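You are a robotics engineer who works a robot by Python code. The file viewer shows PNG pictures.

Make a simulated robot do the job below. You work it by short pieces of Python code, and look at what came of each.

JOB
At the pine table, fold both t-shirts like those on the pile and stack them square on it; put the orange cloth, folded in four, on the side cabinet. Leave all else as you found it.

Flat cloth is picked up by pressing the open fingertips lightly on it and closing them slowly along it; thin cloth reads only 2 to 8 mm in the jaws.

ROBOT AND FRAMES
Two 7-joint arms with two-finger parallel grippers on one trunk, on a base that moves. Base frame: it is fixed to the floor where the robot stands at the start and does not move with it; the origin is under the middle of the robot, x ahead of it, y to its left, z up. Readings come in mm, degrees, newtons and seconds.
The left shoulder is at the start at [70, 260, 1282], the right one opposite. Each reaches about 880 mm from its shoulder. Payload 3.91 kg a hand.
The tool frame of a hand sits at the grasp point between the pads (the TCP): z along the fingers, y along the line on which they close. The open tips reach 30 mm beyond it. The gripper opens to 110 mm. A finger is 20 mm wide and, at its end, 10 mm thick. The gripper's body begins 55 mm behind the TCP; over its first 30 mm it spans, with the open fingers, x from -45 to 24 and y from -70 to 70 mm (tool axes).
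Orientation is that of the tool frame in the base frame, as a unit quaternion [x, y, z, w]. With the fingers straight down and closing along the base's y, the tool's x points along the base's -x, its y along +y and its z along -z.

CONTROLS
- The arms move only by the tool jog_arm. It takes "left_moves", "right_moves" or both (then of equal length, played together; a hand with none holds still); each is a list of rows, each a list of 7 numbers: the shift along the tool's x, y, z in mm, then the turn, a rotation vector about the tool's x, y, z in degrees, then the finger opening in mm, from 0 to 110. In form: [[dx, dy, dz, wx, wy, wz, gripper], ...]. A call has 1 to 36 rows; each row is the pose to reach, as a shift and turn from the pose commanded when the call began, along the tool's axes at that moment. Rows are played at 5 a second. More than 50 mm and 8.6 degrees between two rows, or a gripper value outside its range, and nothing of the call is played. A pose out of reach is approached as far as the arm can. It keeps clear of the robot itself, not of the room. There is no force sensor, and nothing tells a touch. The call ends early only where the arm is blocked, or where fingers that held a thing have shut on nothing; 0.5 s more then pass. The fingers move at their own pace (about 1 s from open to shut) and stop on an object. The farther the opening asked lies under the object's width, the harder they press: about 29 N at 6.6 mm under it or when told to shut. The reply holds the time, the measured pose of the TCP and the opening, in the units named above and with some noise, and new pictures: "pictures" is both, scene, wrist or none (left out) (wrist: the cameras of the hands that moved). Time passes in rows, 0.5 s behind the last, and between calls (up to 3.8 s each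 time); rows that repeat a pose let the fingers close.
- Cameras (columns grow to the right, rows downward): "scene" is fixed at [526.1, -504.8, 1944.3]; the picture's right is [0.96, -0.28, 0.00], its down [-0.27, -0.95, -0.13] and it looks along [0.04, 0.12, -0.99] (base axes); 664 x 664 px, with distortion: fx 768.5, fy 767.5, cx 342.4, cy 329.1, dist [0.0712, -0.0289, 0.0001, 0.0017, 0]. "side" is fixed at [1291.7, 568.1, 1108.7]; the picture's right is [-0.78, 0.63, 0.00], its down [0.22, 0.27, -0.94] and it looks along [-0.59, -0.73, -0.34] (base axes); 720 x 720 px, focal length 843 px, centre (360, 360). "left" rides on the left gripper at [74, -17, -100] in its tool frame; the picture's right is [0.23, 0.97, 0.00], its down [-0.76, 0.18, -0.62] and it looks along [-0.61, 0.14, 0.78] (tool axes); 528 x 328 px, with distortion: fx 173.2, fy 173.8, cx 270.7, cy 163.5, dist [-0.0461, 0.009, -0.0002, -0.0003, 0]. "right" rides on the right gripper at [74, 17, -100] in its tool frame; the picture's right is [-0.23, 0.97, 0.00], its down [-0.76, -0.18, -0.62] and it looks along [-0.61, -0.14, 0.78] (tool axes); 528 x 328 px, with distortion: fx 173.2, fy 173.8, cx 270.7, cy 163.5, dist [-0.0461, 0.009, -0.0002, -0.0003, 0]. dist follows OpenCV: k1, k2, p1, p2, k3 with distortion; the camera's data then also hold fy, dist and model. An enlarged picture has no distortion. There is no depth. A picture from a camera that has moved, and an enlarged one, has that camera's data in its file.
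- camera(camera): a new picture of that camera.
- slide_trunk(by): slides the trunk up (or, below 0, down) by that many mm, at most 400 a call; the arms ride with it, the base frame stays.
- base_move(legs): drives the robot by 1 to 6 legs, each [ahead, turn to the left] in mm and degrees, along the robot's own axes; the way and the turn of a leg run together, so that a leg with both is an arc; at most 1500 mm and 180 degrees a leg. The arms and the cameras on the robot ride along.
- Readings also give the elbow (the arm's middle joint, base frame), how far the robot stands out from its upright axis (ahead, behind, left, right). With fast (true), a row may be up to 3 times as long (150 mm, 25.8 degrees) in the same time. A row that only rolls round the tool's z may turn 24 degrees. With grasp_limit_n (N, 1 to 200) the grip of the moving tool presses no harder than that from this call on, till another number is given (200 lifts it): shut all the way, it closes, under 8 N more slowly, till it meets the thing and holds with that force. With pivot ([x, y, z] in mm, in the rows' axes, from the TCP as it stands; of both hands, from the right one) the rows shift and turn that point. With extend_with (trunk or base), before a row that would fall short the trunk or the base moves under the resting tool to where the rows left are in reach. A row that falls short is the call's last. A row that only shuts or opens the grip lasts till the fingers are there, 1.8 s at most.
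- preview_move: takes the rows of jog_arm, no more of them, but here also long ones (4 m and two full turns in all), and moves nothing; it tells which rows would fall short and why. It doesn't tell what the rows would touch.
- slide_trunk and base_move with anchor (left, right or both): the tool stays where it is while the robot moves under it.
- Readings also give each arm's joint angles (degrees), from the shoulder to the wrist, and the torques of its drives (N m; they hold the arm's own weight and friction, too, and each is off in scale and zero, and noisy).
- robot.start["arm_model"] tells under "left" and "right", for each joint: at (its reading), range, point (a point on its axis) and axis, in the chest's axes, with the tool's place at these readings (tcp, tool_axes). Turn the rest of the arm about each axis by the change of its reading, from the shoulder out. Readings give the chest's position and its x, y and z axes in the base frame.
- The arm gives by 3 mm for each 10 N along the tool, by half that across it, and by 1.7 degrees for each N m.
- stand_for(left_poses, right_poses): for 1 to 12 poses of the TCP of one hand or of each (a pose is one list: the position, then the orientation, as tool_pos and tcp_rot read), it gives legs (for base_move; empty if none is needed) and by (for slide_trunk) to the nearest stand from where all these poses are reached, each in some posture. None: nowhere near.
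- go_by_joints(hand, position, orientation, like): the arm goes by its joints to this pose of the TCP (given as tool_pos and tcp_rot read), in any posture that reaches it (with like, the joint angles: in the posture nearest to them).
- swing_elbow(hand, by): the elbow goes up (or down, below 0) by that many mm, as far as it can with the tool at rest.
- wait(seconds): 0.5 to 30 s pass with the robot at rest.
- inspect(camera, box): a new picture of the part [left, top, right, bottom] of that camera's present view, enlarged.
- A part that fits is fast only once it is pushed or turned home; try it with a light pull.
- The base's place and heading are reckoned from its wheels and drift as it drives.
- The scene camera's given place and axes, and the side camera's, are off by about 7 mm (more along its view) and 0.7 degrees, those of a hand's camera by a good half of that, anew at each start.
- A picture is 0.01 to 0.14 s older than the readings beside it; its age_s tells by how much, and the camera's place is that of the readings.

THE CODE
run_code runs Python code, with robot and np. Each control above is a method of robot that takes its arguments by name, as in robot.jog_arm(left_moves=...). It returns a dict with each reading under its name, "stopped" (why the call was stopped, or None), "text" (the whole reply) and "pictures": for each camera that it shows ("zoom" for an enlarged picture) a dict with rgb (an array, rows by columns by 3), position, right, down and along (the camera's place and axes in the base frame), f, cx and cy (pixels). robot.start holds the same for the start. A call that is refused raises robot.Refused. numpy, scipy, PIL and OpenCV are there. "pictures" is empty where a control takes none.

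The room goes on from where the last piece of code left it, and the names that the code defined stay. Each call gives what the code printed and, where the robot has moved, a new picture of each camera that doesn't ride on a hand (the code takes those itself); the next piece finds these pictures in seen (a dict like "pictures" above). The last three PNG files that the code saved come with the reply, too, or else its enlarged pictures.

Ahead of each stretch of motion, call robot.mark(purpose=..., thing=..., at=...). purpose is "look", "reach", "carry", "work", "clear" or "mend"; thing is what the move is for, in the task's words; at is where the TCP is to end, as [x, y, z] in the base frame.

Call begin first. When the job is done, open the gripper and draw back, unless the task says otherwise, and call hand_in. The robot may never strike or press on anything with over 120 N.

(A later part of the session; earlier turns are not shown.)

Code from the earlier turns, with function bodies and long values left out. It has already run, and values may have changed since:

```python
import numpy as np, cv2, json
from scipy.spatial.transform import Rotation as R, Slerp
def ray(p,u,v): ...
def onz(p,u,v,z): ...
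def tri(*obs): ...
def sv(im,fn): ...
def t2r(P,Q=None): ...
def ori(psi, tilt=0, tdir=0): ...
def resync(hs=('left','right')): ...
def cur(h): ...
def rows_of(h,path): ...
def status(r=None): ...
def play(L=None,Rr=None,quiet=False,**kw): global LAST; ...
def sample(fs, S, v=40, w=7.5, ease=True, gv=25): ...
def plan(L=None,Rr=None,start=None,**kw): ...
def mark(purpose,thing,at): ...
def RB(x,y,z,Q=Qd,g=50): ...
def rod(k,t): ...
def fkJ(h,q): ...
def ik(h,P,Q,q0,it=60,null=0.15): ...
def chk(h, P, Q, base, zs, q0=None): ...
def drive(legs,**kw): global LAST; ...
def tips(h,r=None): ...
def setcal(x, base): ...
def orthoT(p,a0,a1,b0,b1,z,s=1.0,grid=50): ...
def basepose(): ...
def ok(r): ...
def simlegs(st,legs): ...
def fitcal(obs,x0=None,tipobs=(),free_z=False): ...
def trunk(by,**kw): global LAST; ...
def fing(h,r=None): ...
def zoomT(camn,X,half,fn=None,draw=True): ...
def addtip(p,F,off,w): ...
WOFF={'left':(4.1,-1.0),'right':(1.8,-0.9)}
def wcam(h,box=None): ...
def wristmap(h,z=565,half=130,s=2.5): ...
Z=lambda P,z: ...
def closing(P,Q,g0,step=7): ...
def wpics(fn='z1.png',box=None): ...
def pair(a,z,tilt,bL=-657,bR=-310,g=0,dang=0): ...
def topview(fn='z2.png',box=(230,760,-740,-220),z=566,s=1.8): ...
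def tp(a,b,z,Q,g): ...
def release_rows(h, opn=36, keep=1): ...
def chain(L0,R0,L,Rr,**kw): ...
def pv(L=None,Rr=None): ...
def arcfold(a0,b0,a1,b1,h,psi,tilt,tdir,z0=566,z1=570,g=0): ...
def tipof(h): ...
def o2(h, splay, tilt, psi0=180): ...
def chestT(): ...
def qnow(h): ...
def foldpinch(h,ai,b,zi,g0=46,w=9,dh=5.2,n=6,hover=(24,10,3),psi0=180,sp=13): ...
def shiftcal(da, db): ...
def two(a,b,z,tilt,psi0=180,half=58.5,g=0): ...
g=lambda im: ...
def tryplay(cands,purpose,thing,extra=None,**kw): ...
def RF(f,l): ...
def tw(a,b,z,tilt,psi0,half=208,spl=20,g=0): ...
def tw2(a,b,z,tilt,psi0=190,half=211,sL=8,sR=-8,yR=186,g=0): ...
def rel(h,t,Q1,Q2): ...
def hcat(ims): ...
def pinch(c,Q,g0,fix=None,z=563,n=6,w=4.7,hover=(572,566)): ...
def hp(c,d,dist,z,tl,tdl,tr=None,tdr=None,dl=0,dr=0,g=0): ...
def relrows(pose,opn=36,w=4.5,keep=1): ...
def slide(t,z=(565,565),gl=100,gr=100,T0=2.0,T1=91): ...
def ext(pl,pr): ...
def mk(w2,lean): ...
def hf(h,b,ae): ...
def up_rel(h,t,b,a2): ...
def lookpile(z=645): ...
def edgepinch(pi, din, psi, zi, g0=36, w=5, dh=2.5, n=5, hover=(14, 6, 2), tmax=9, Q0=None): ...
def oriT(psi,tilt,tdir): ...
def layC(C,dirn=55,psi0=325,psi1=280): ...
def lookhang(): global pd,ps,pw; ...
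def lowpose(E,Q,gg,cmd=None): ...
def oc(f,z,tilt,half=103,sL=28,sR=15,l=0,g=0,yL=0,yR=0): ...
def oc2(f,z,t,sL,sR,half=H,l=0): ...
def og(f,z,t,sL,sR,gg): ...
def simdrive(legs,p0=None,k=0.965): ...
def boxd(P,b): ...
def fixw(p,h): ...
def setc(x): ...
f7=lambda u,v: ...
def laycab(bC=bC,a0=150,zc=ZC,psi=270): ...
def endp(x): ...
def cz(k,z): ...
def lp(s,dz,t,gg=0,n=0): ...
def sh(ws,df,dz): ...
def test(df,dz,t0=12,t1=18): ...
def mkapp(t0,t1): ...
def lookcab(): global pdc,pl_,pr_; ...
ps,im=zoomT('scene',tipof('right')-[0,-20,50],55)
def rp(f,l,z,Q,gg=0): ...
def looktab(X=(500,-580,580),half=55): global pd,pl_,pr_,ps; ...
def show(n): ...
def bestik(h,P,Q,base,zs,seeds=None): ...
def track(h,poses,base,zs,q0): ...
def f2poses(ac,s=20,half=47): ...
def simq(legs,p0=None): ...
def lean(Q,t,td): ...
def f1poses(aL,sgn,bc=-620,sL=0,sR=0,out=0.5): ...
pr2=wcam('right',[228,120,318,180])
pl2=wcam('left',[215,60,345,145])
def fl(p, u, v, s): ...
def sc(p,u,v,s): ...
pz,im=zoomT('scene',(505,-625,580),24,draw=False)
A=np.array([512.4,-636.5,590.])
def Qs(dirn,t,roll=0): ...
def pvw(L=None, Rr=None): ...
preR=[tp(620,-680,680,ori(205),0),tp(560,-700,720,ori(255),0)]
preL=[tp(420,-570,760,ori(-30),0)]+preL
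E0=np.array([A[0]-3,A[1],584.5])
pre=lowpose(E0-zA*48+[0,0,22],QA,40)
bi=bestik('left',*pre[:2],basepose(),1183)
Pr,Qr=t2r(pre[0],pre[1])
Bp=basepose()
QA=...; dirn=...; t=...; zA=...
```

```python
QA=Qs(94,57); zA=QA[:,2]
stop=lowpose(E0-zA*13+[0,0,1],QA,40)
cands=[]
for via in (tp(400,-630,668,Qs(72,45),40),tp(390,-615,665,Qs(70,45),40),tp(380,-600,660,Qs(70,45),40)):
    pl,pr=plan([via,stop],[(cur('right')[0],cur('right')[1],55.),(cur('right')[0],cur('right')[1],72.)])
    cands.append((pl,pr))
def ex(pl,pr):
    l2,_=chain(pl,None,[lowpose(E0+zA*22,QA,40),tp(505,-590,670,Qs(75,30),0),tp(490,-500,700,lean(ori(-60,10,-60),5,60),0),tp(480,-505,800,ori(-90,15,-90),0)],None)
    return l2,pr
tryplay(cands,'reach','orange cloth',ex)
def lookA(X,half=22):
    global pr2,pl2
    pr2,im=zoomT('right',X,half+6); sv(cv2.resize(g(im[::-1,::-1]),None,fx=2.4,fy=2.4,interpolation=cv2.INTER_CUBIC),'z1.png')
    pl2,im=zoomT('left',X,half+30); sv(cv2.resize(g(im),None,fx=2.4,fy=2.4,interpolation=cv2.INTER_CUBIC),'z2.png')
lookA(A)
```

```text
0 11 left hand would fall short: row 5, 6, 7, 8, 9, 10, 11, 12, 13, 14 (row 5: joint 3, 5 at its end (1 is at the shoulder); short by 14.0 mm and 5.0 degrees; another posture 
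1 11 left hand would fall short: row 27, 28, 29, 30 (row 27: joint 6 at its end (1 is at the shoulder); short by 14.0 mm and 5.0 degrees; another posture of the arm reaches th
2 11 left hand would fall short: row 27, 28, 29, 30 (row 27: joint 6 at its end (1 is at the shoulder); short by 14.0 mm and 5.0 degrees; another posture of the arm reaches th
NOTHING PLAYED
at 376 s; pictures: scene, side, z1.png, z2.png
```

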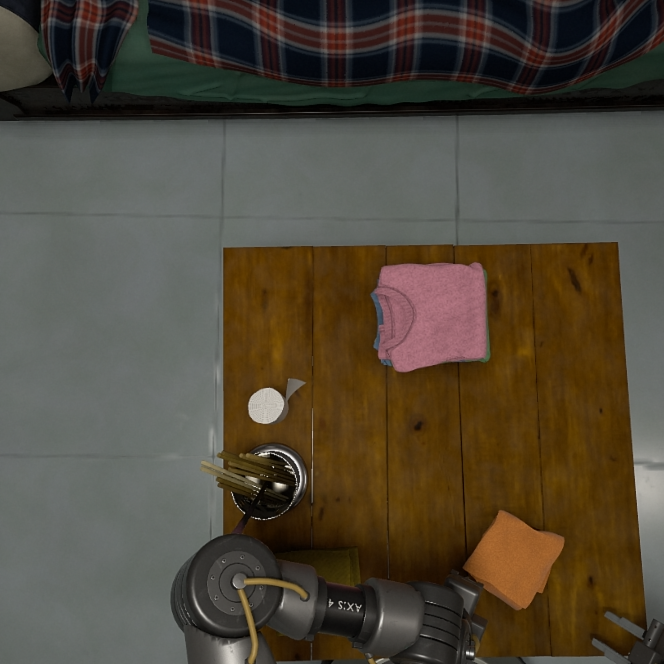

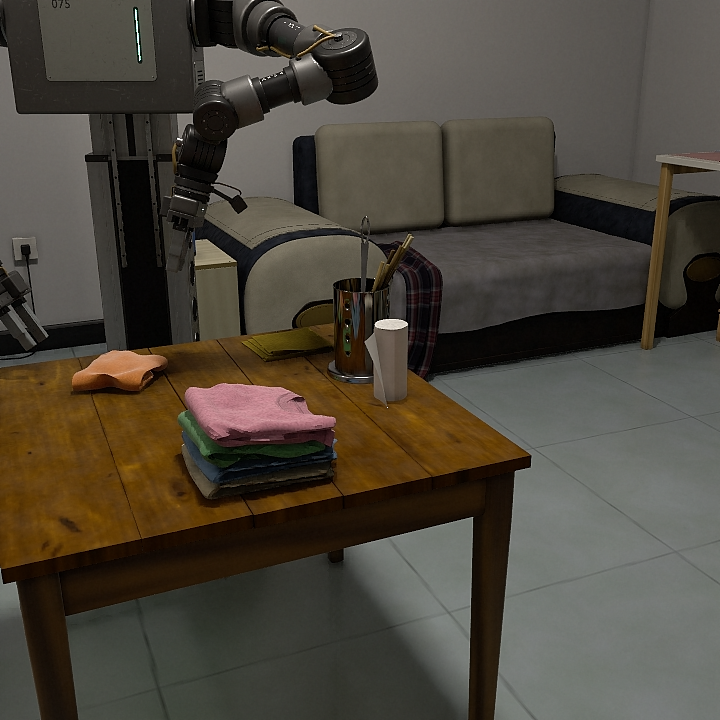

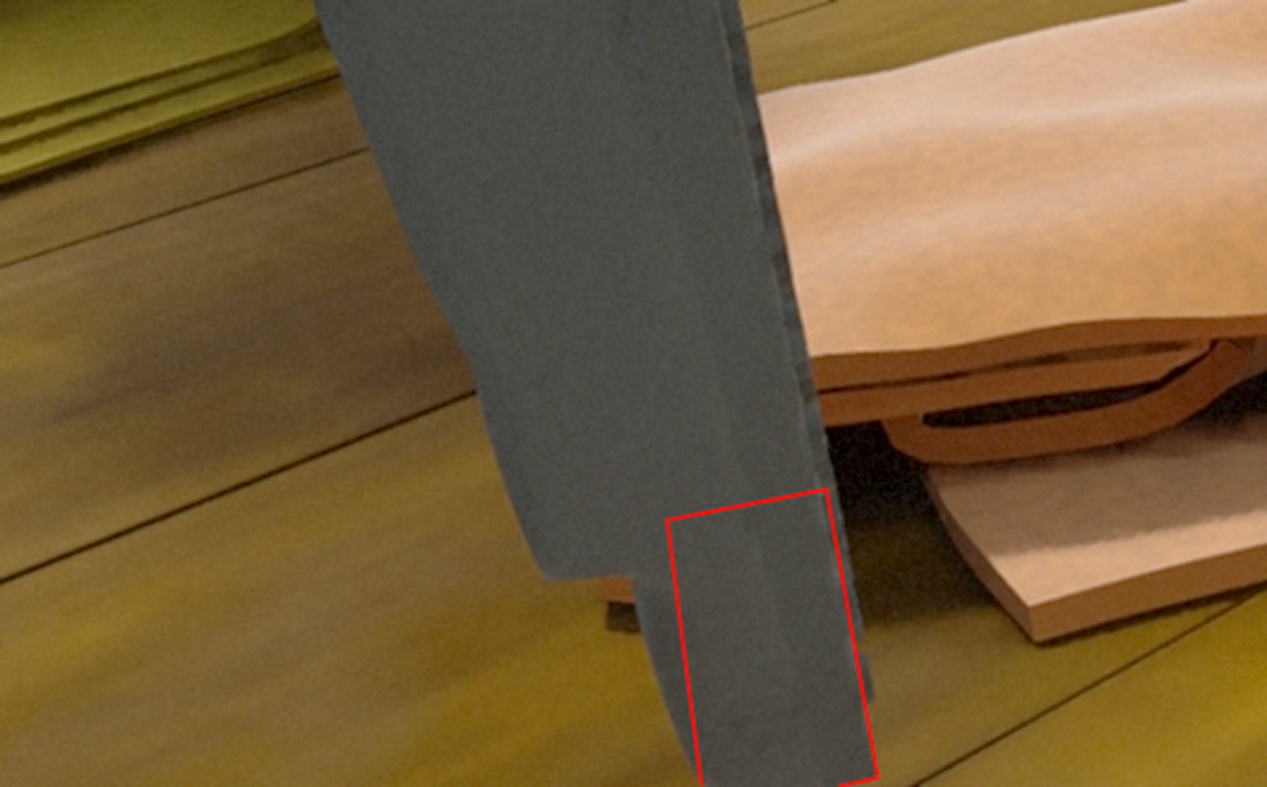

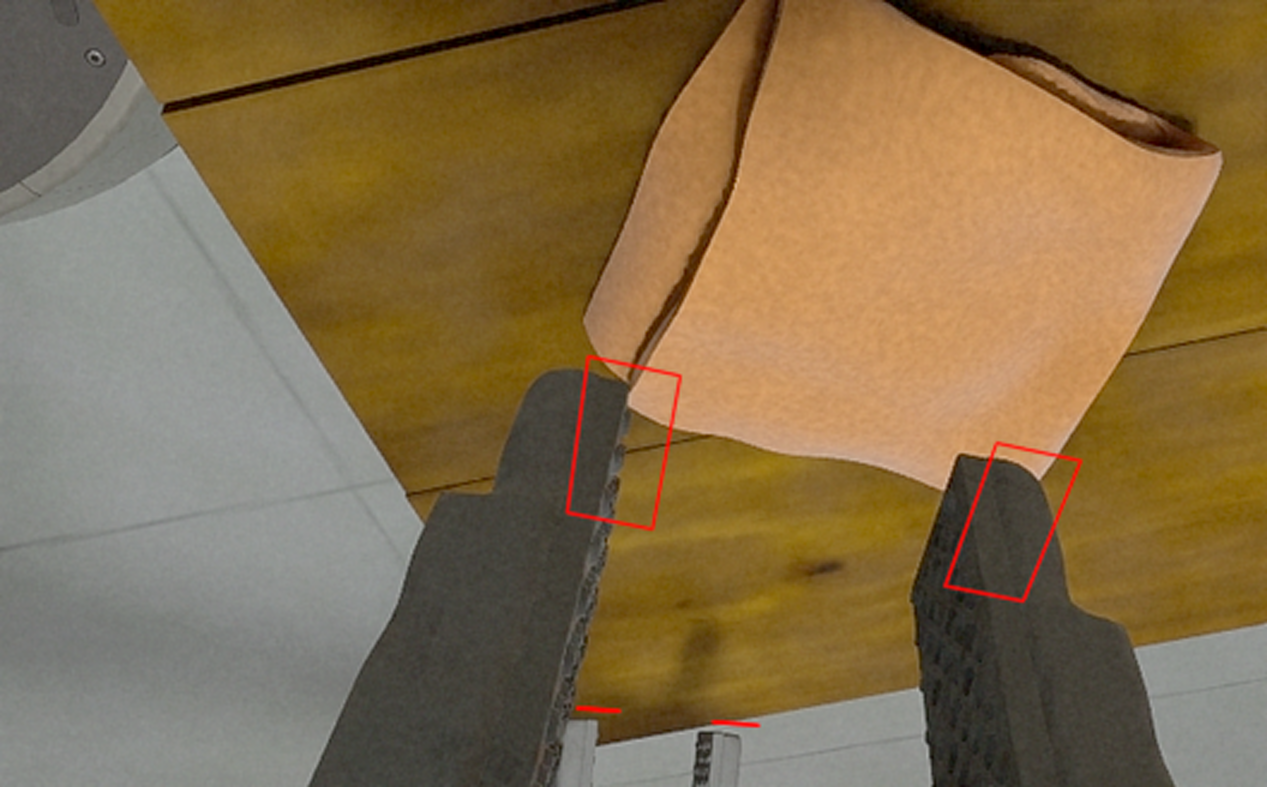

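```python
pl0,pr0=cands[1]
grip=lowpose(E0+zA*22,QA,40)
Ls,Rs=f1poses(550-87,1)
def fine(ways,start):
    a,_=plan(ways,None,start={'left':start},v=140,w=24,ease=False); return a
tests={'back':[tp(490,-620,640,Qs(85,52),0),tp(430,-590,690,Qs(70,35),0),tp(440,-540,740,lean(ori(-50,10,-50),8,50),0),tp(470,-505,800,ori(-90,15,-90),0)],
'splay':[tp(505,-610,640,Qs(75,45,20),0),tp(490,-570,690,Qs(60,20,30),0),tp(480,-520,720,ori(-60,20,-20),0),tp(470,-505,800,ori(-90,15,-90),0)],
'splay2':[tp(505,-610,640,Qs(60,45,25),0),tp(490,-570,690,Qs(30,25,25),0),tp(480,-520,720,lean(ori(-80,20,-80),15,0),0),tp(470,-505,800,ori(-90,15,-90),0)],
'low':[tp(505,-590,650,Qs(80,25),0),tp(500,-540,670,ori(-40),0),tp(490,-510,690,ori(-90,10,-90),0)],
}
for k,w_ in tests.items():
    seq=pl0[::1]+[grip]+fine(w_,grip)
    print(k,len(seq),pvw(seq,None)[:260])
```

```text
back 19 left hand would fall short: row 17, 18, 19 (row 17: joint 6 at its end; short by 7.0 mm and 3.0 degrees; another posture of the arm reaches the last pose)
splay 18 left hand would fall short: row 14, 15, 16 (row 14: joint 3 at its end; short by 12.0 mm and 7.0 degrees; another posture of the arm reaches the last pose)
splay2 18 left hand would fall short: row 14, 15, 16, 17, 18 (row 14: joint 3 at its end; short by 13.0 mm and 14.0 degrees; another posture of the arm reaches the last pose)
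low 18 every row is in reach
at 376 s; pictures: scene, side
```

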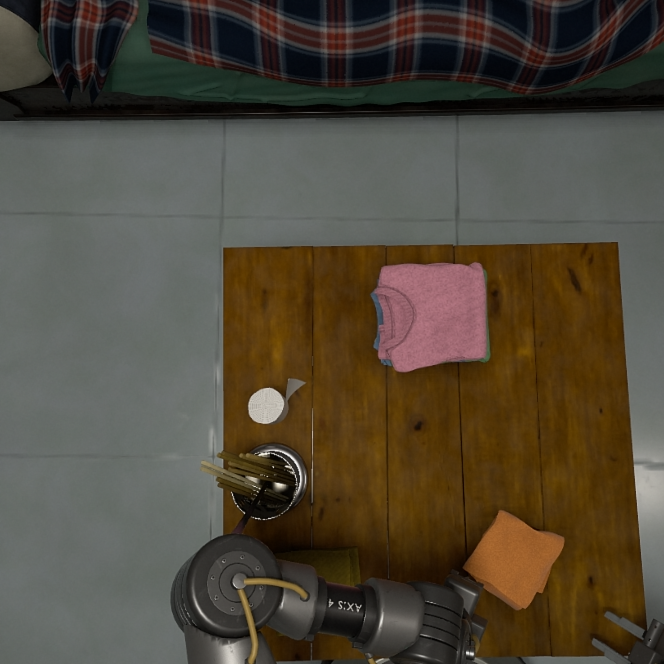

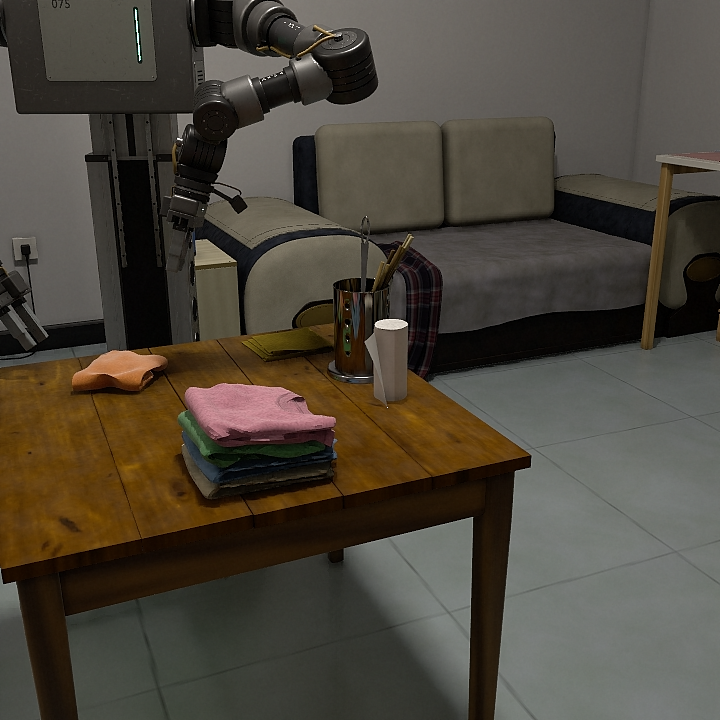

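```python
tryplay([cands[1]],'reach','orange cloth')
def lookA(X,half=22):
    global pr2,pl2
    pr2,im=zoomT('right',X,half+6); sv(cv2.resize(g(im[::-1,::-1]),None,fx=2.4,fy=2.4,interpolation=cv2.INTER_CUBIC),'z1.png')
    pl2,im=zoomT('left',X,half+30); sv(cv2.resize(g(im),None,fx=2.4,fy=2.4,interpolation=cv2.INTER_CUBIC),'z2.png')
lookA(A)
```

```text
0 11 every row is in reach
left tcp [ 511.6 -662.7  626.6] err [ 0.4 -1.1  0.9] ang 0.5 w 38.6 q [33, -5, -99, 71, -54, -110, 83] elb [ 303. -701.  865.]
right tcp [ 638.5 -667.9  642.8] err [-0.4 -1.2  0.6] ang 0.3 w 70.6 q [61, 31, -114, 95, -22, -13, 57] elb [ 920. -846. 1005.]
t 379.7 chest [  387. -1022.  1182.] stopped None
at 380 s; pictures: scene, side, z1.png, z2.png
```

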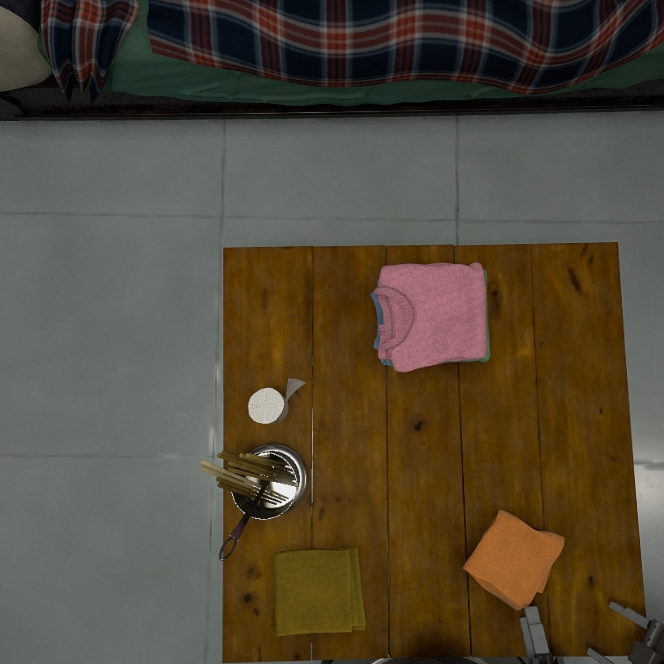

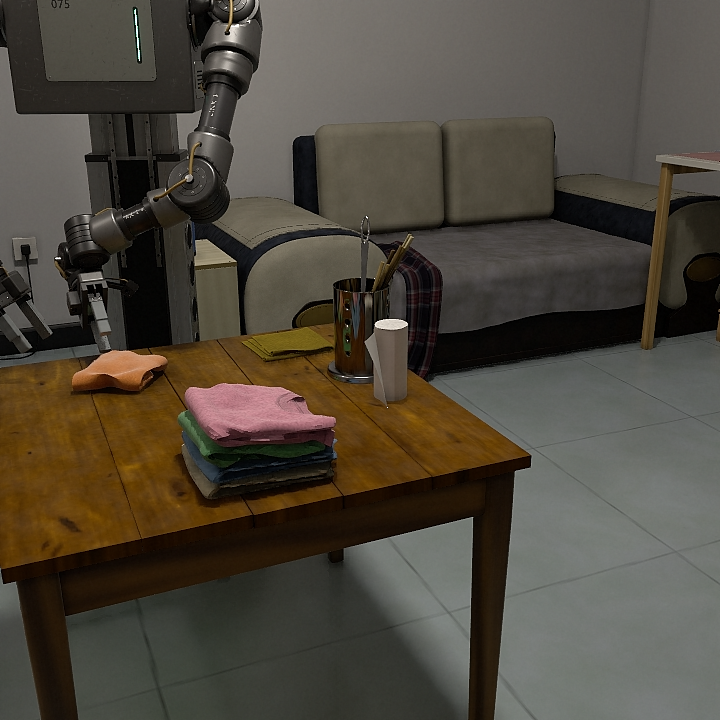

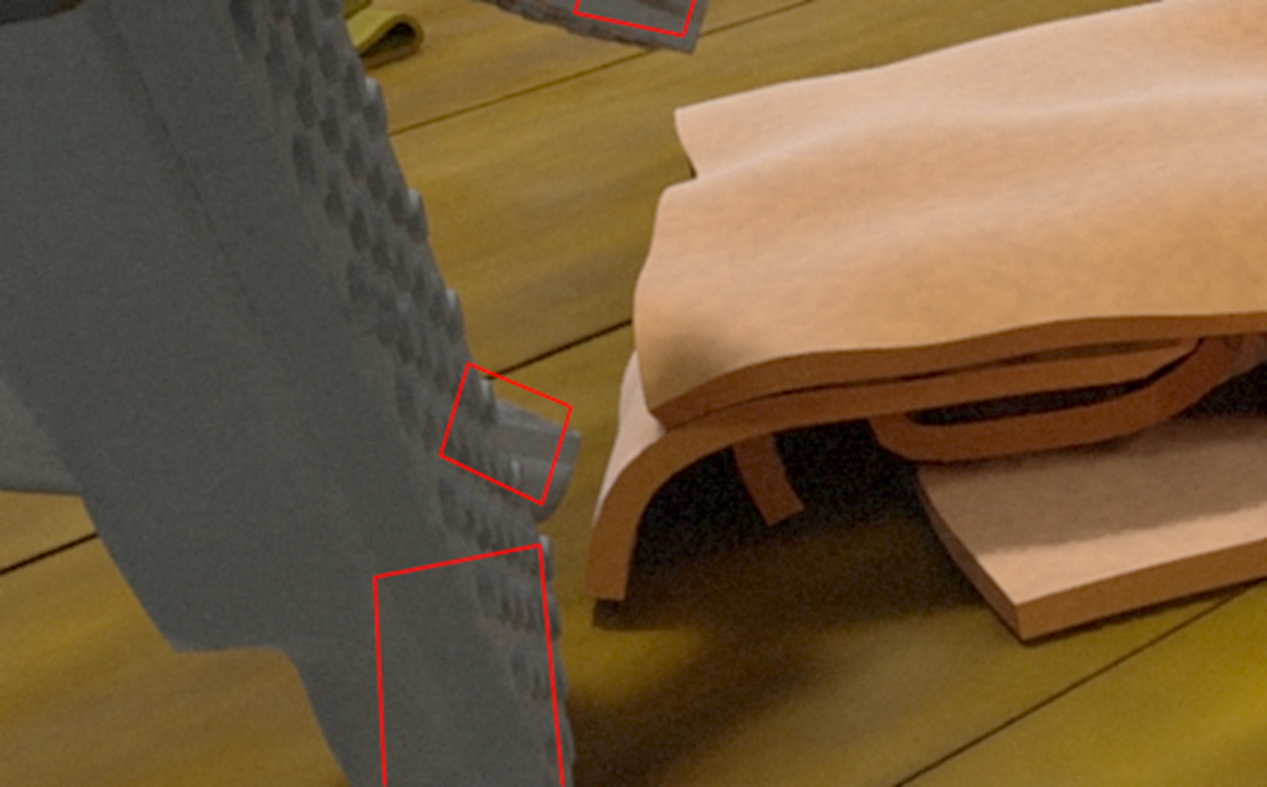

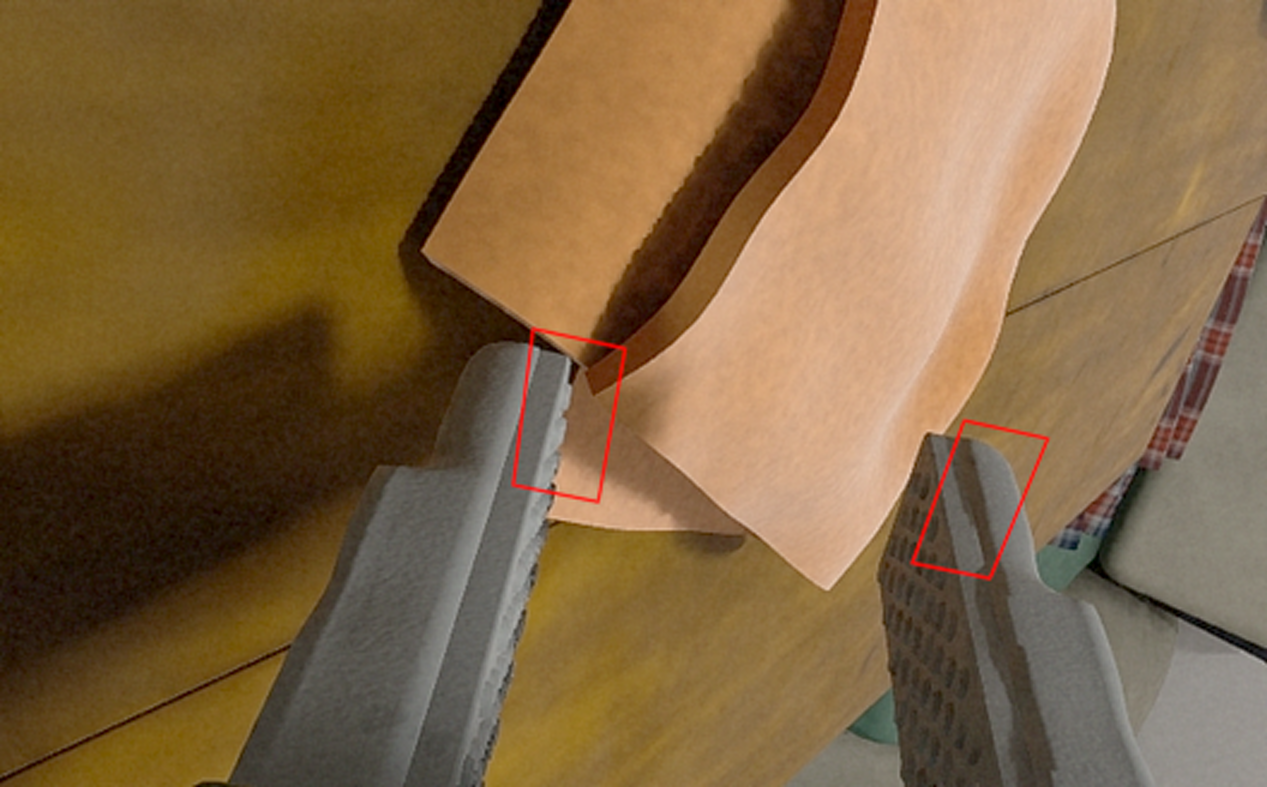

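```python
def wo(p,h):
    p=dict(p); p['position']=p['position']+WOFF[h][0]*p['right']+WOFF[h][1]*p['down']; return p
print(WOFF)
prw,plw=wo(pr2,'right'),wo(pl2,'left')
print('A top',tri(fl(prw,649,411,2.4),sc(plw,594,394,2.4)),'A bot',tri(fl(prw,666,429,2.4),sc(plw,582,369,2.4)))
print('D',tri(fl(prw,588,597,2.4),sc(plw,422,251,2.4)))
print('lower pad tip east corner',tri(fl(prw,580,434,2.4),sc(plw,549,522,2.4)),'model',[F.round(1).tolist() for F in fing('left')])
print('A top (scene,left)',tri(sc(ps,586,793,1.5),sc(plw,594,394,2.4)),'(scene,right)',tri(sc(ps,586,793,1.5),fl(prw,649,411,2.4)))
# the south edge of the top layer: meet the left camera's rays with the vertical sheet under the scene camera's edge line
e1_,e2_=onz(*sc(pz,585,650,1.4),586),onz(*sc(pz,170,370,1.4),594)
o=pz['position']; n=np.cross(e1_-o,e2_-o); n/=np.linalg.norm(n)
for uv in ((594,394),(660,357),(700,318),(735,262),(765,213),(815,148),(850,85)):
    oo,d=ray(*sc(plw,*uv,2.4)); print(uv,(oo+d*((o-oo)@n)/(d@n)).round(1))
```

```text
{'left': (4.1, -1.0), 'right': (1.8, -0.9)}
A top (array([ 511.4, -636.2,  586.8]), [1.0, 1.0]) A bot (array([ 510.1, -634.1,  583.3]), [0.8, 0.8])
D (array([ 501.5, -643.1,  563.8]), [0.8, 0.8])
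lower pad tip east corner (array([ 522.2, -649.1,  592.6]), [1.1, 1.1]) model [[[520.5, -647.2, 594.2], [500.5, -648.6, 594.2], [500.9, -653.9, 585.8], [520.8, -652.6, 585.8]], [[519.1, -626.5, 626.7], [499.1, -627.8, 626.8], [498.8, -622.5, 635.2], [518.7, -621.1, 635.2]]]
A top (scene,left) (array([ 511.5, -637.5,  588.9]), [1.2, 1.2]) (scene,right) (array([ 513.3, -638.1,  587. ]), [0.4, 0.4])
(594, 394) [ 510.6 -636.8  588.4]
(660, 357) [ 504.4 -632.1  593.4]
(700, 318) [ 499.2 -628.4  595.4]
(735, 262) [ 492.8 -624.   595.7]
(765, 213) [ 487.2 -620.1  595.9]
(815, 148) [ 479.3 -614.6  597.3]
(850, 85) [ 472.3 -609.8  597.1]
at 380 s; pictures: none, as the robot has not moved
```

```python
def EA(b,z): return np.array([509.0-(b+633)*np.tan(np.radians(4)),b,z])
rows=[lowpose(EA(-643,584),QA,40),lowpose(EA(-637,581.5),QA,40),lowpose(EA(-631,581),QA,40),lowpose(EA(-626,581.5),QA,40)]
print(pv(rows,None)); play(rows,None); lookA(A)
```

```text
every row is in reach
left tcp [ 509.6 -640.8  615.9] err [ 0.1 -0.6  1.3] ang 0.4 w 38.6 q [36, -5, -103, 68, -53, -104, 85] elb [ 308. -686.  875.]
right tcp [ 638.7 -667.9  642.6] err [-0.2 -1.2  0.4] ang 0.2 w 70.6 q [61, 31, -114, 95, -22, -13, 57] elb [ 920. -846. 1005.]
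t 380.8 chest [  387. -1022.  1182.] stopped None
at 381 s; pictures: scene, side, z1.png, z2.png
```

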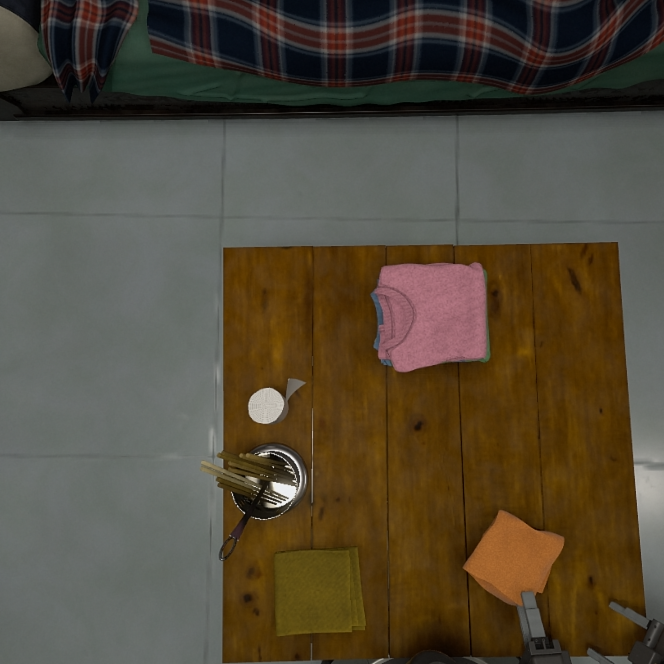

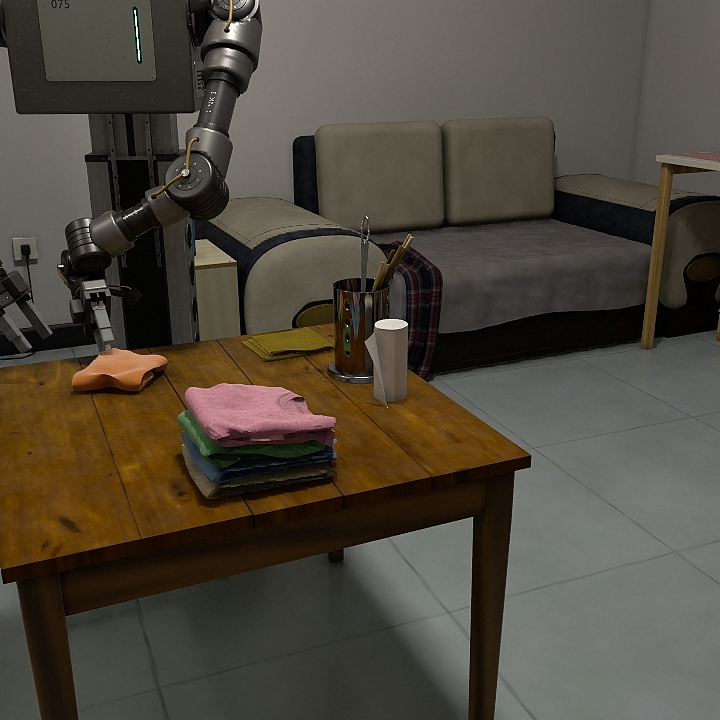

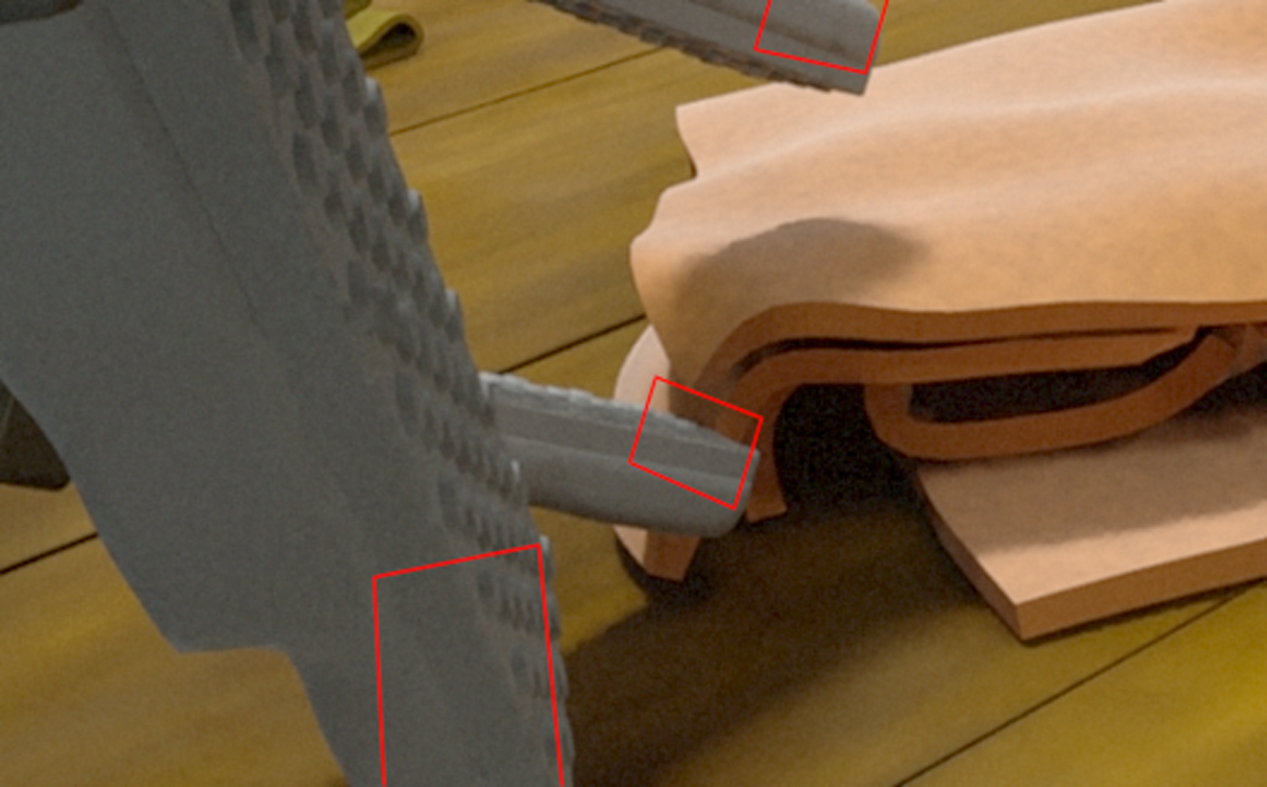

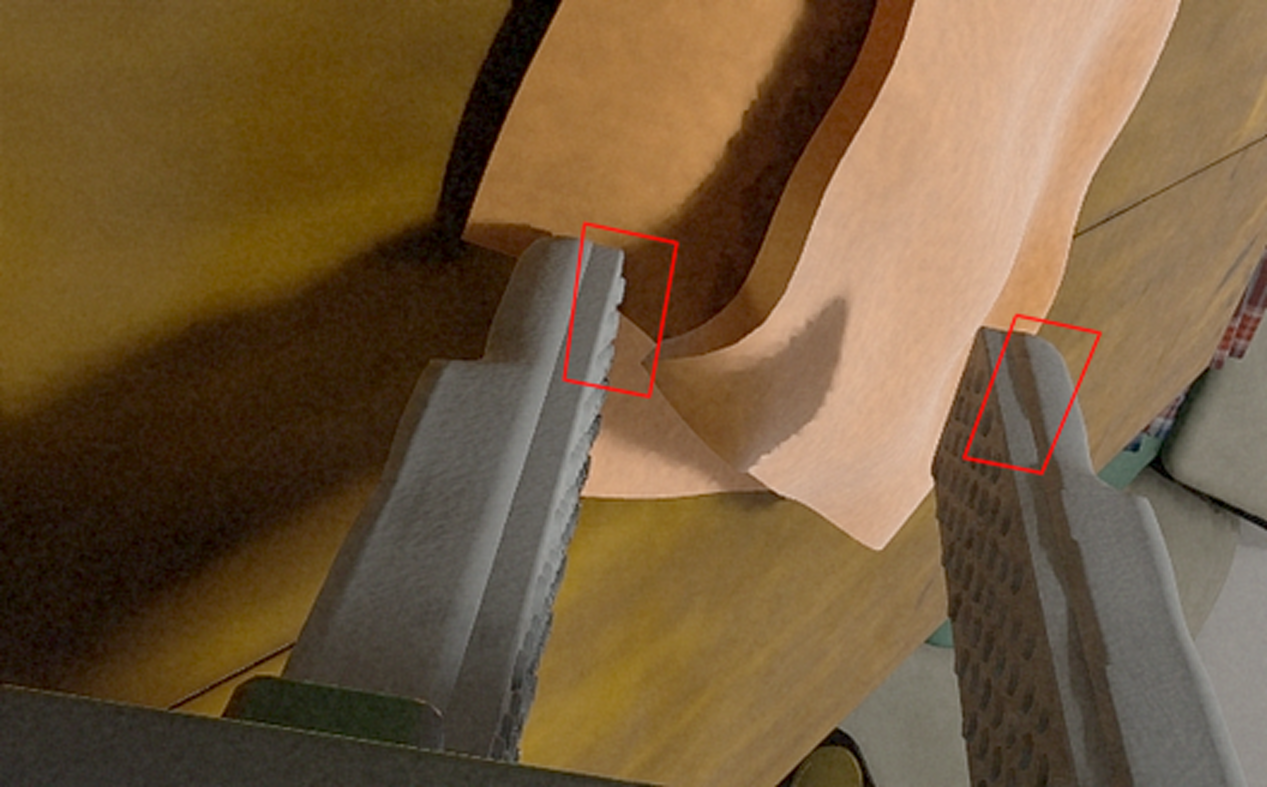

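```python
rows=[lowpose(EA(-623,584),QA,40),lowpose(EA(-622,589),QA,40),lowpose(EA(-622,594),QA,40)]
print(pv(rows,None)); play(rows,None); lookA(A+[0,10,8])
```

```text
every row is in reach
left tcp [ 509.3 -637.5  628.1] err [ 0.1 -1.3  1. ] ang 0.3 w 38.6 q [36, -4, -100, 72, -54, -106, 83] elb [ 300. -683.  873.]
right tcp [ 638.7 -667.9  642.7] err [-0.2 -1.2  0.5] ang 0.2 w 70.6 q [61, 31, -114, 95, -22, -13, 57] elb [ 920. -846. 1005.]
t 381.7 chest [  387. -1022.  1182.] stopped None
at 382 s; pictures: scene, side, z1.png, z2.png
```

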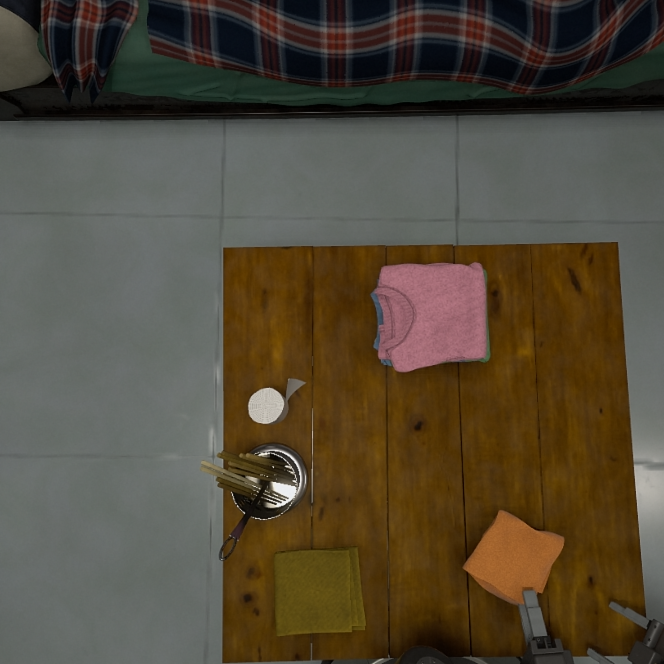

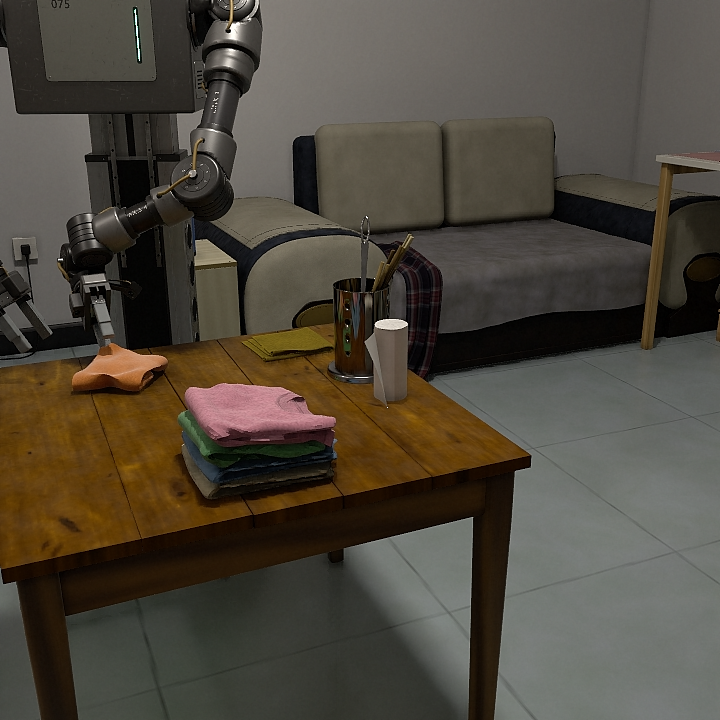

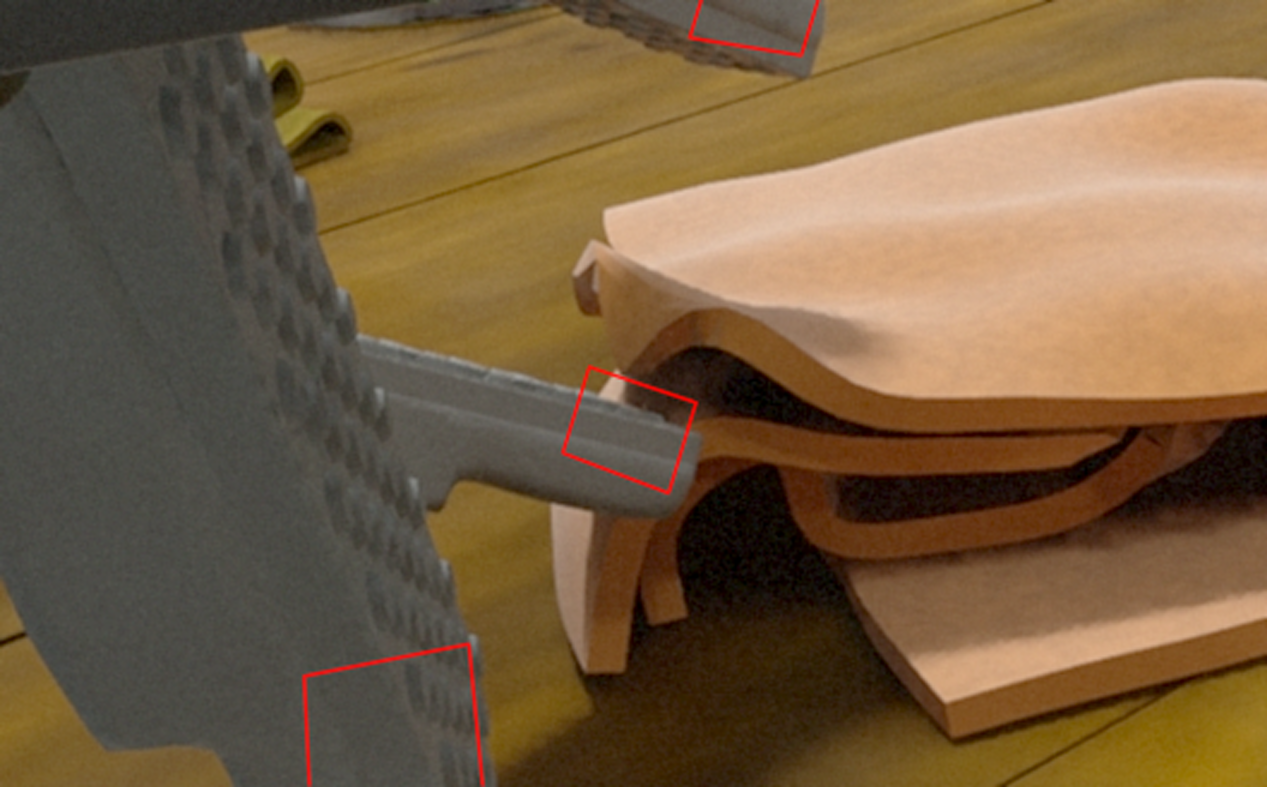

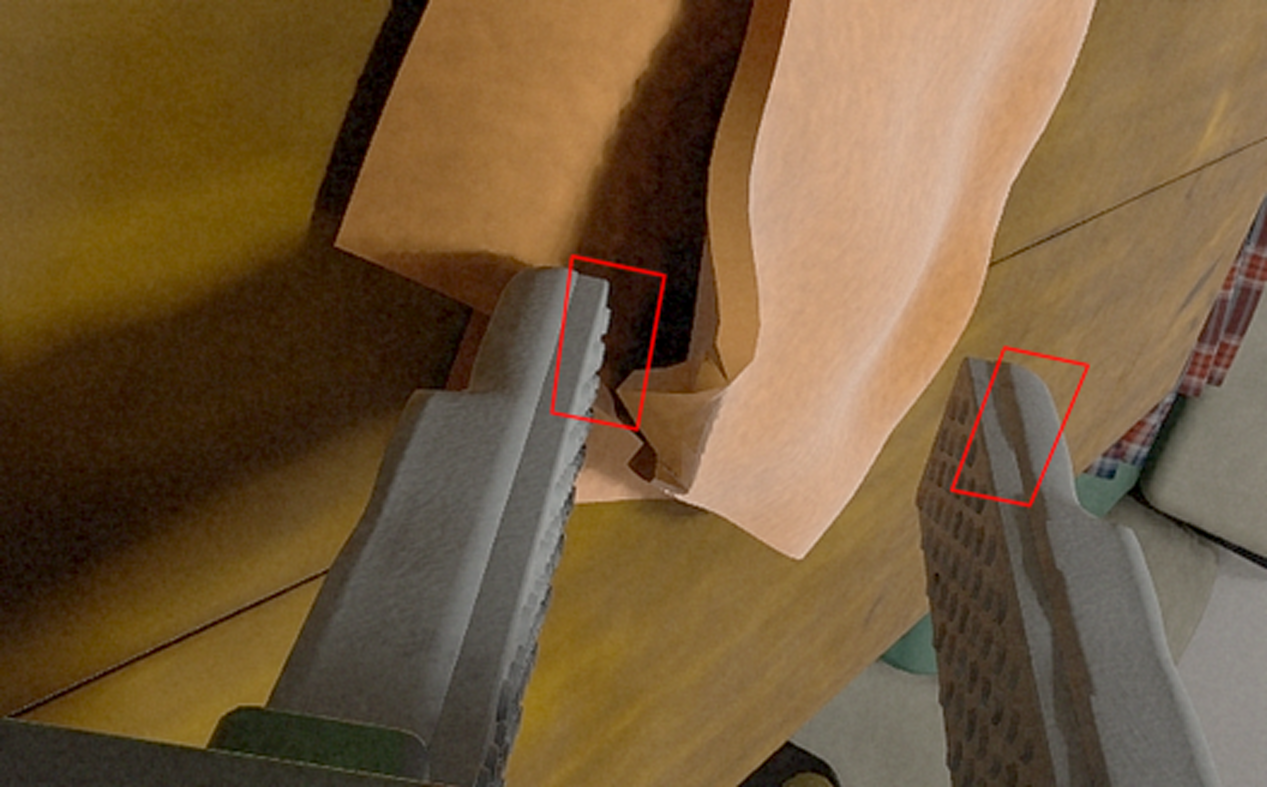

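```python
rows=[lowpose(EA(-622.5,599),QA,40),lowpose(EA(-622,605),QA,40)]
print(pv(rows,None)); play(rows,None); lookA(A+[0,12,18])
```

```text
every row is in reach
left tcp [ 509.7 -637.2  639. ] err [ 0.5 -0.9  0.9] ang 0.3 w 38.6 q [35, -3, -97, 74, -55, -109, 81] elb [ 293. -682.  871.]
right tcp [ 638.7 -667.9  642.7] err [-0.2 -1.2  0.5] ang 0.2 w 70.6 q [61, 31, -114, 95, -22, -13, 57] elb [ 920. -846. 1005.]
t 382.5 chest [  387. -1022.  1182.] stopped None
at 383 s; pictures: scene, side, z1.png, z2.png
```

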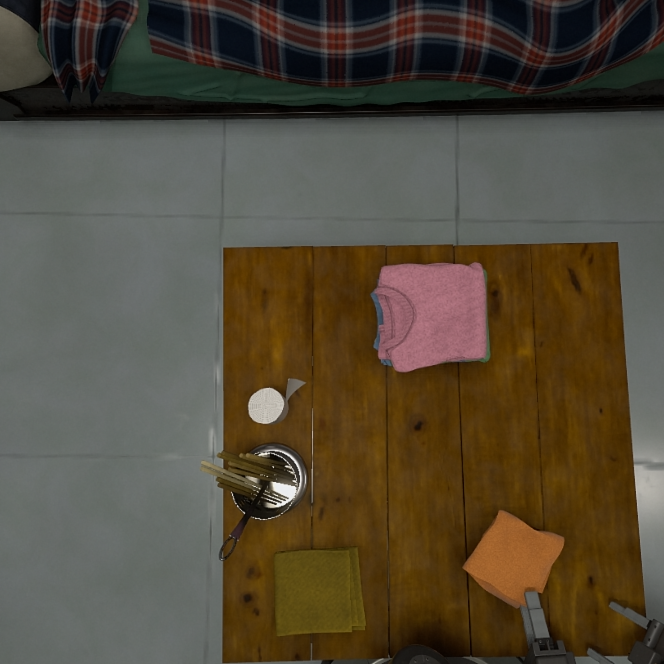

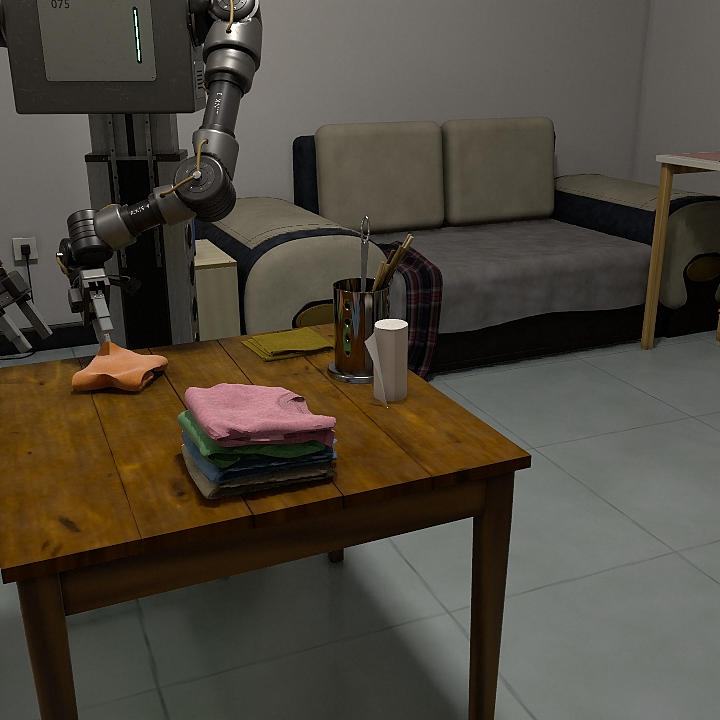

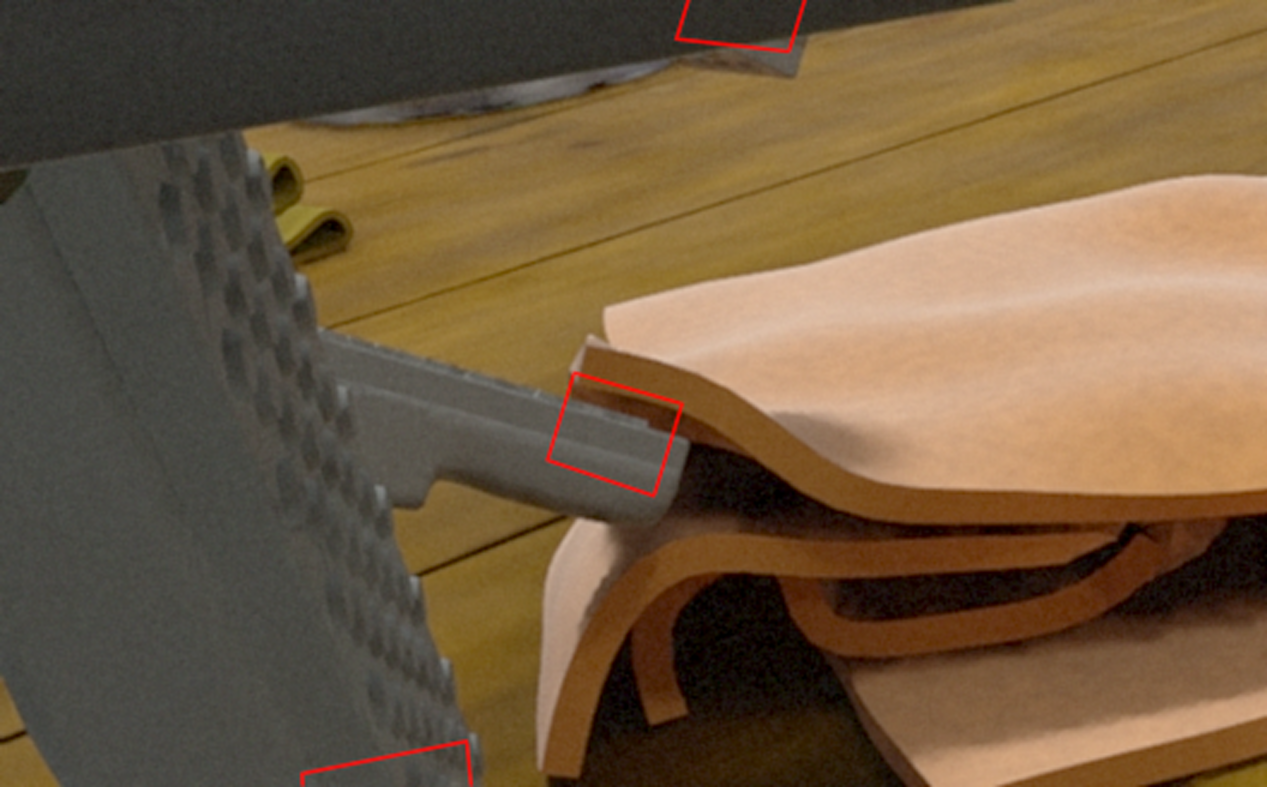

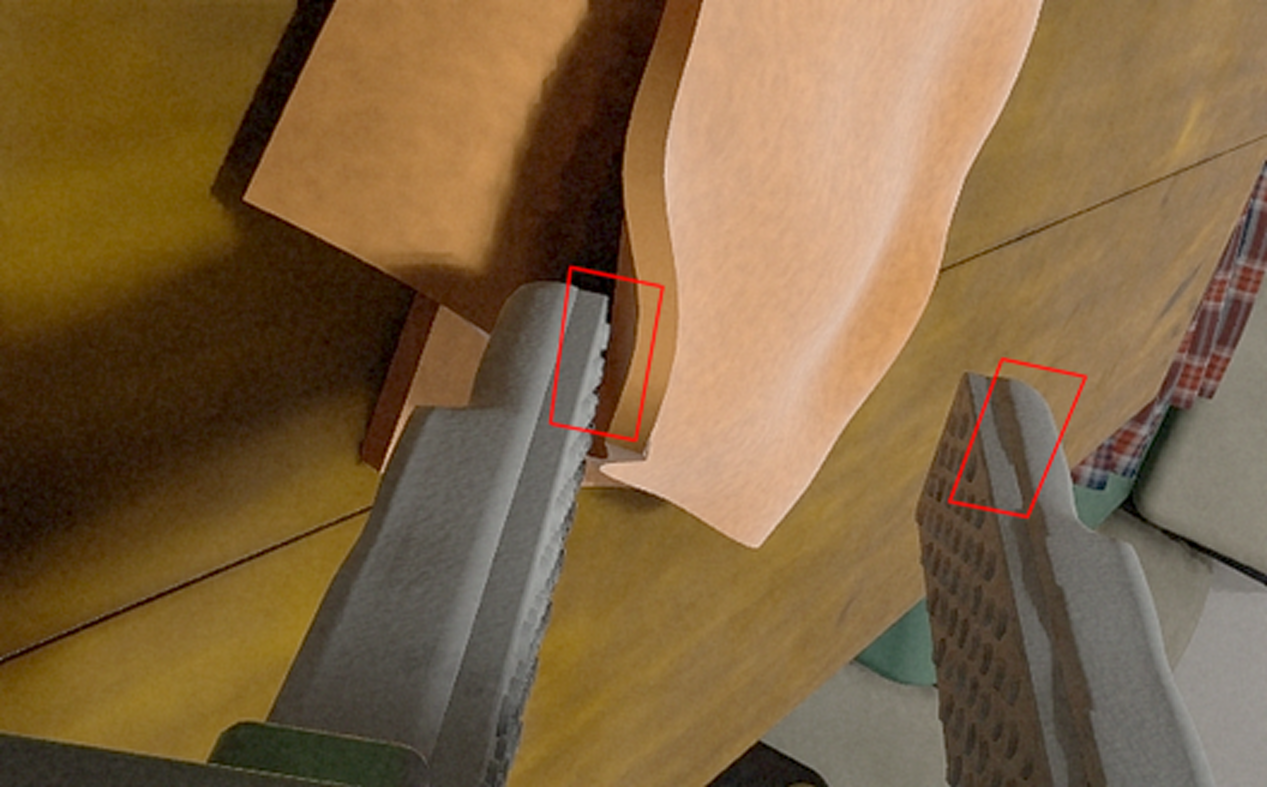

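```python
prw,plw=wo(pr2,'right'),wo(pl2,'left')
Xc=tri(fl(prw,589,337,2.4),sc(plw,647,459,2.4)); Xt=tri(fl(prw,689,438,2.4),sc(plw,548,560,2.4)); print(Xc,Xt,fing('left')[0].round(1).tolist())
QB=Qs(102,54)
c1=[lowpose([508,-617,606],Qs(98,55.5),40),lowpose([506.5,-611.5,607],QB,40)]
c2=[lowpose(EA(-617,606),QA,40),lowpose(EA(-611,607),QA,40)]
tryplay([(c1,None),(c2,None)],'reach','orange cloth'); lookA(A+[0,16,20])
```

```text
(array([ 512.4, -628.9,  615.6]), [1.5, 1.5]) (array([ 530.5, -630.3,  607.6]), [0.4, 0.4]) [[518.6, -621.8, 606.5], [498.7, -623.1, 606.6], [499.0, -628.5, 598.2], [519.0, -627.2, 598.1]]
0 2 every row is in reach
left tcp [ 509.  -624.5  641.8] err [-0.1 -0.7  1. ] ang 0.2 w 38.6 q [33, -3, -88, 73, -52, -110, 78] elb [ 291. -688.  867.]
right tcp [ 638.7 -667.9  642.7] err [-0.2 -1.2  0.5] ang 0.2 w 70.6 q [61, 31, -114, 95, -22, -13, 57] elb [ 920. -846. 1005.]
t 383.4 chest [  387. -1022.  1182.] stopped None
at 383 s; pictures: scene, side, z1.png, z2.png
```

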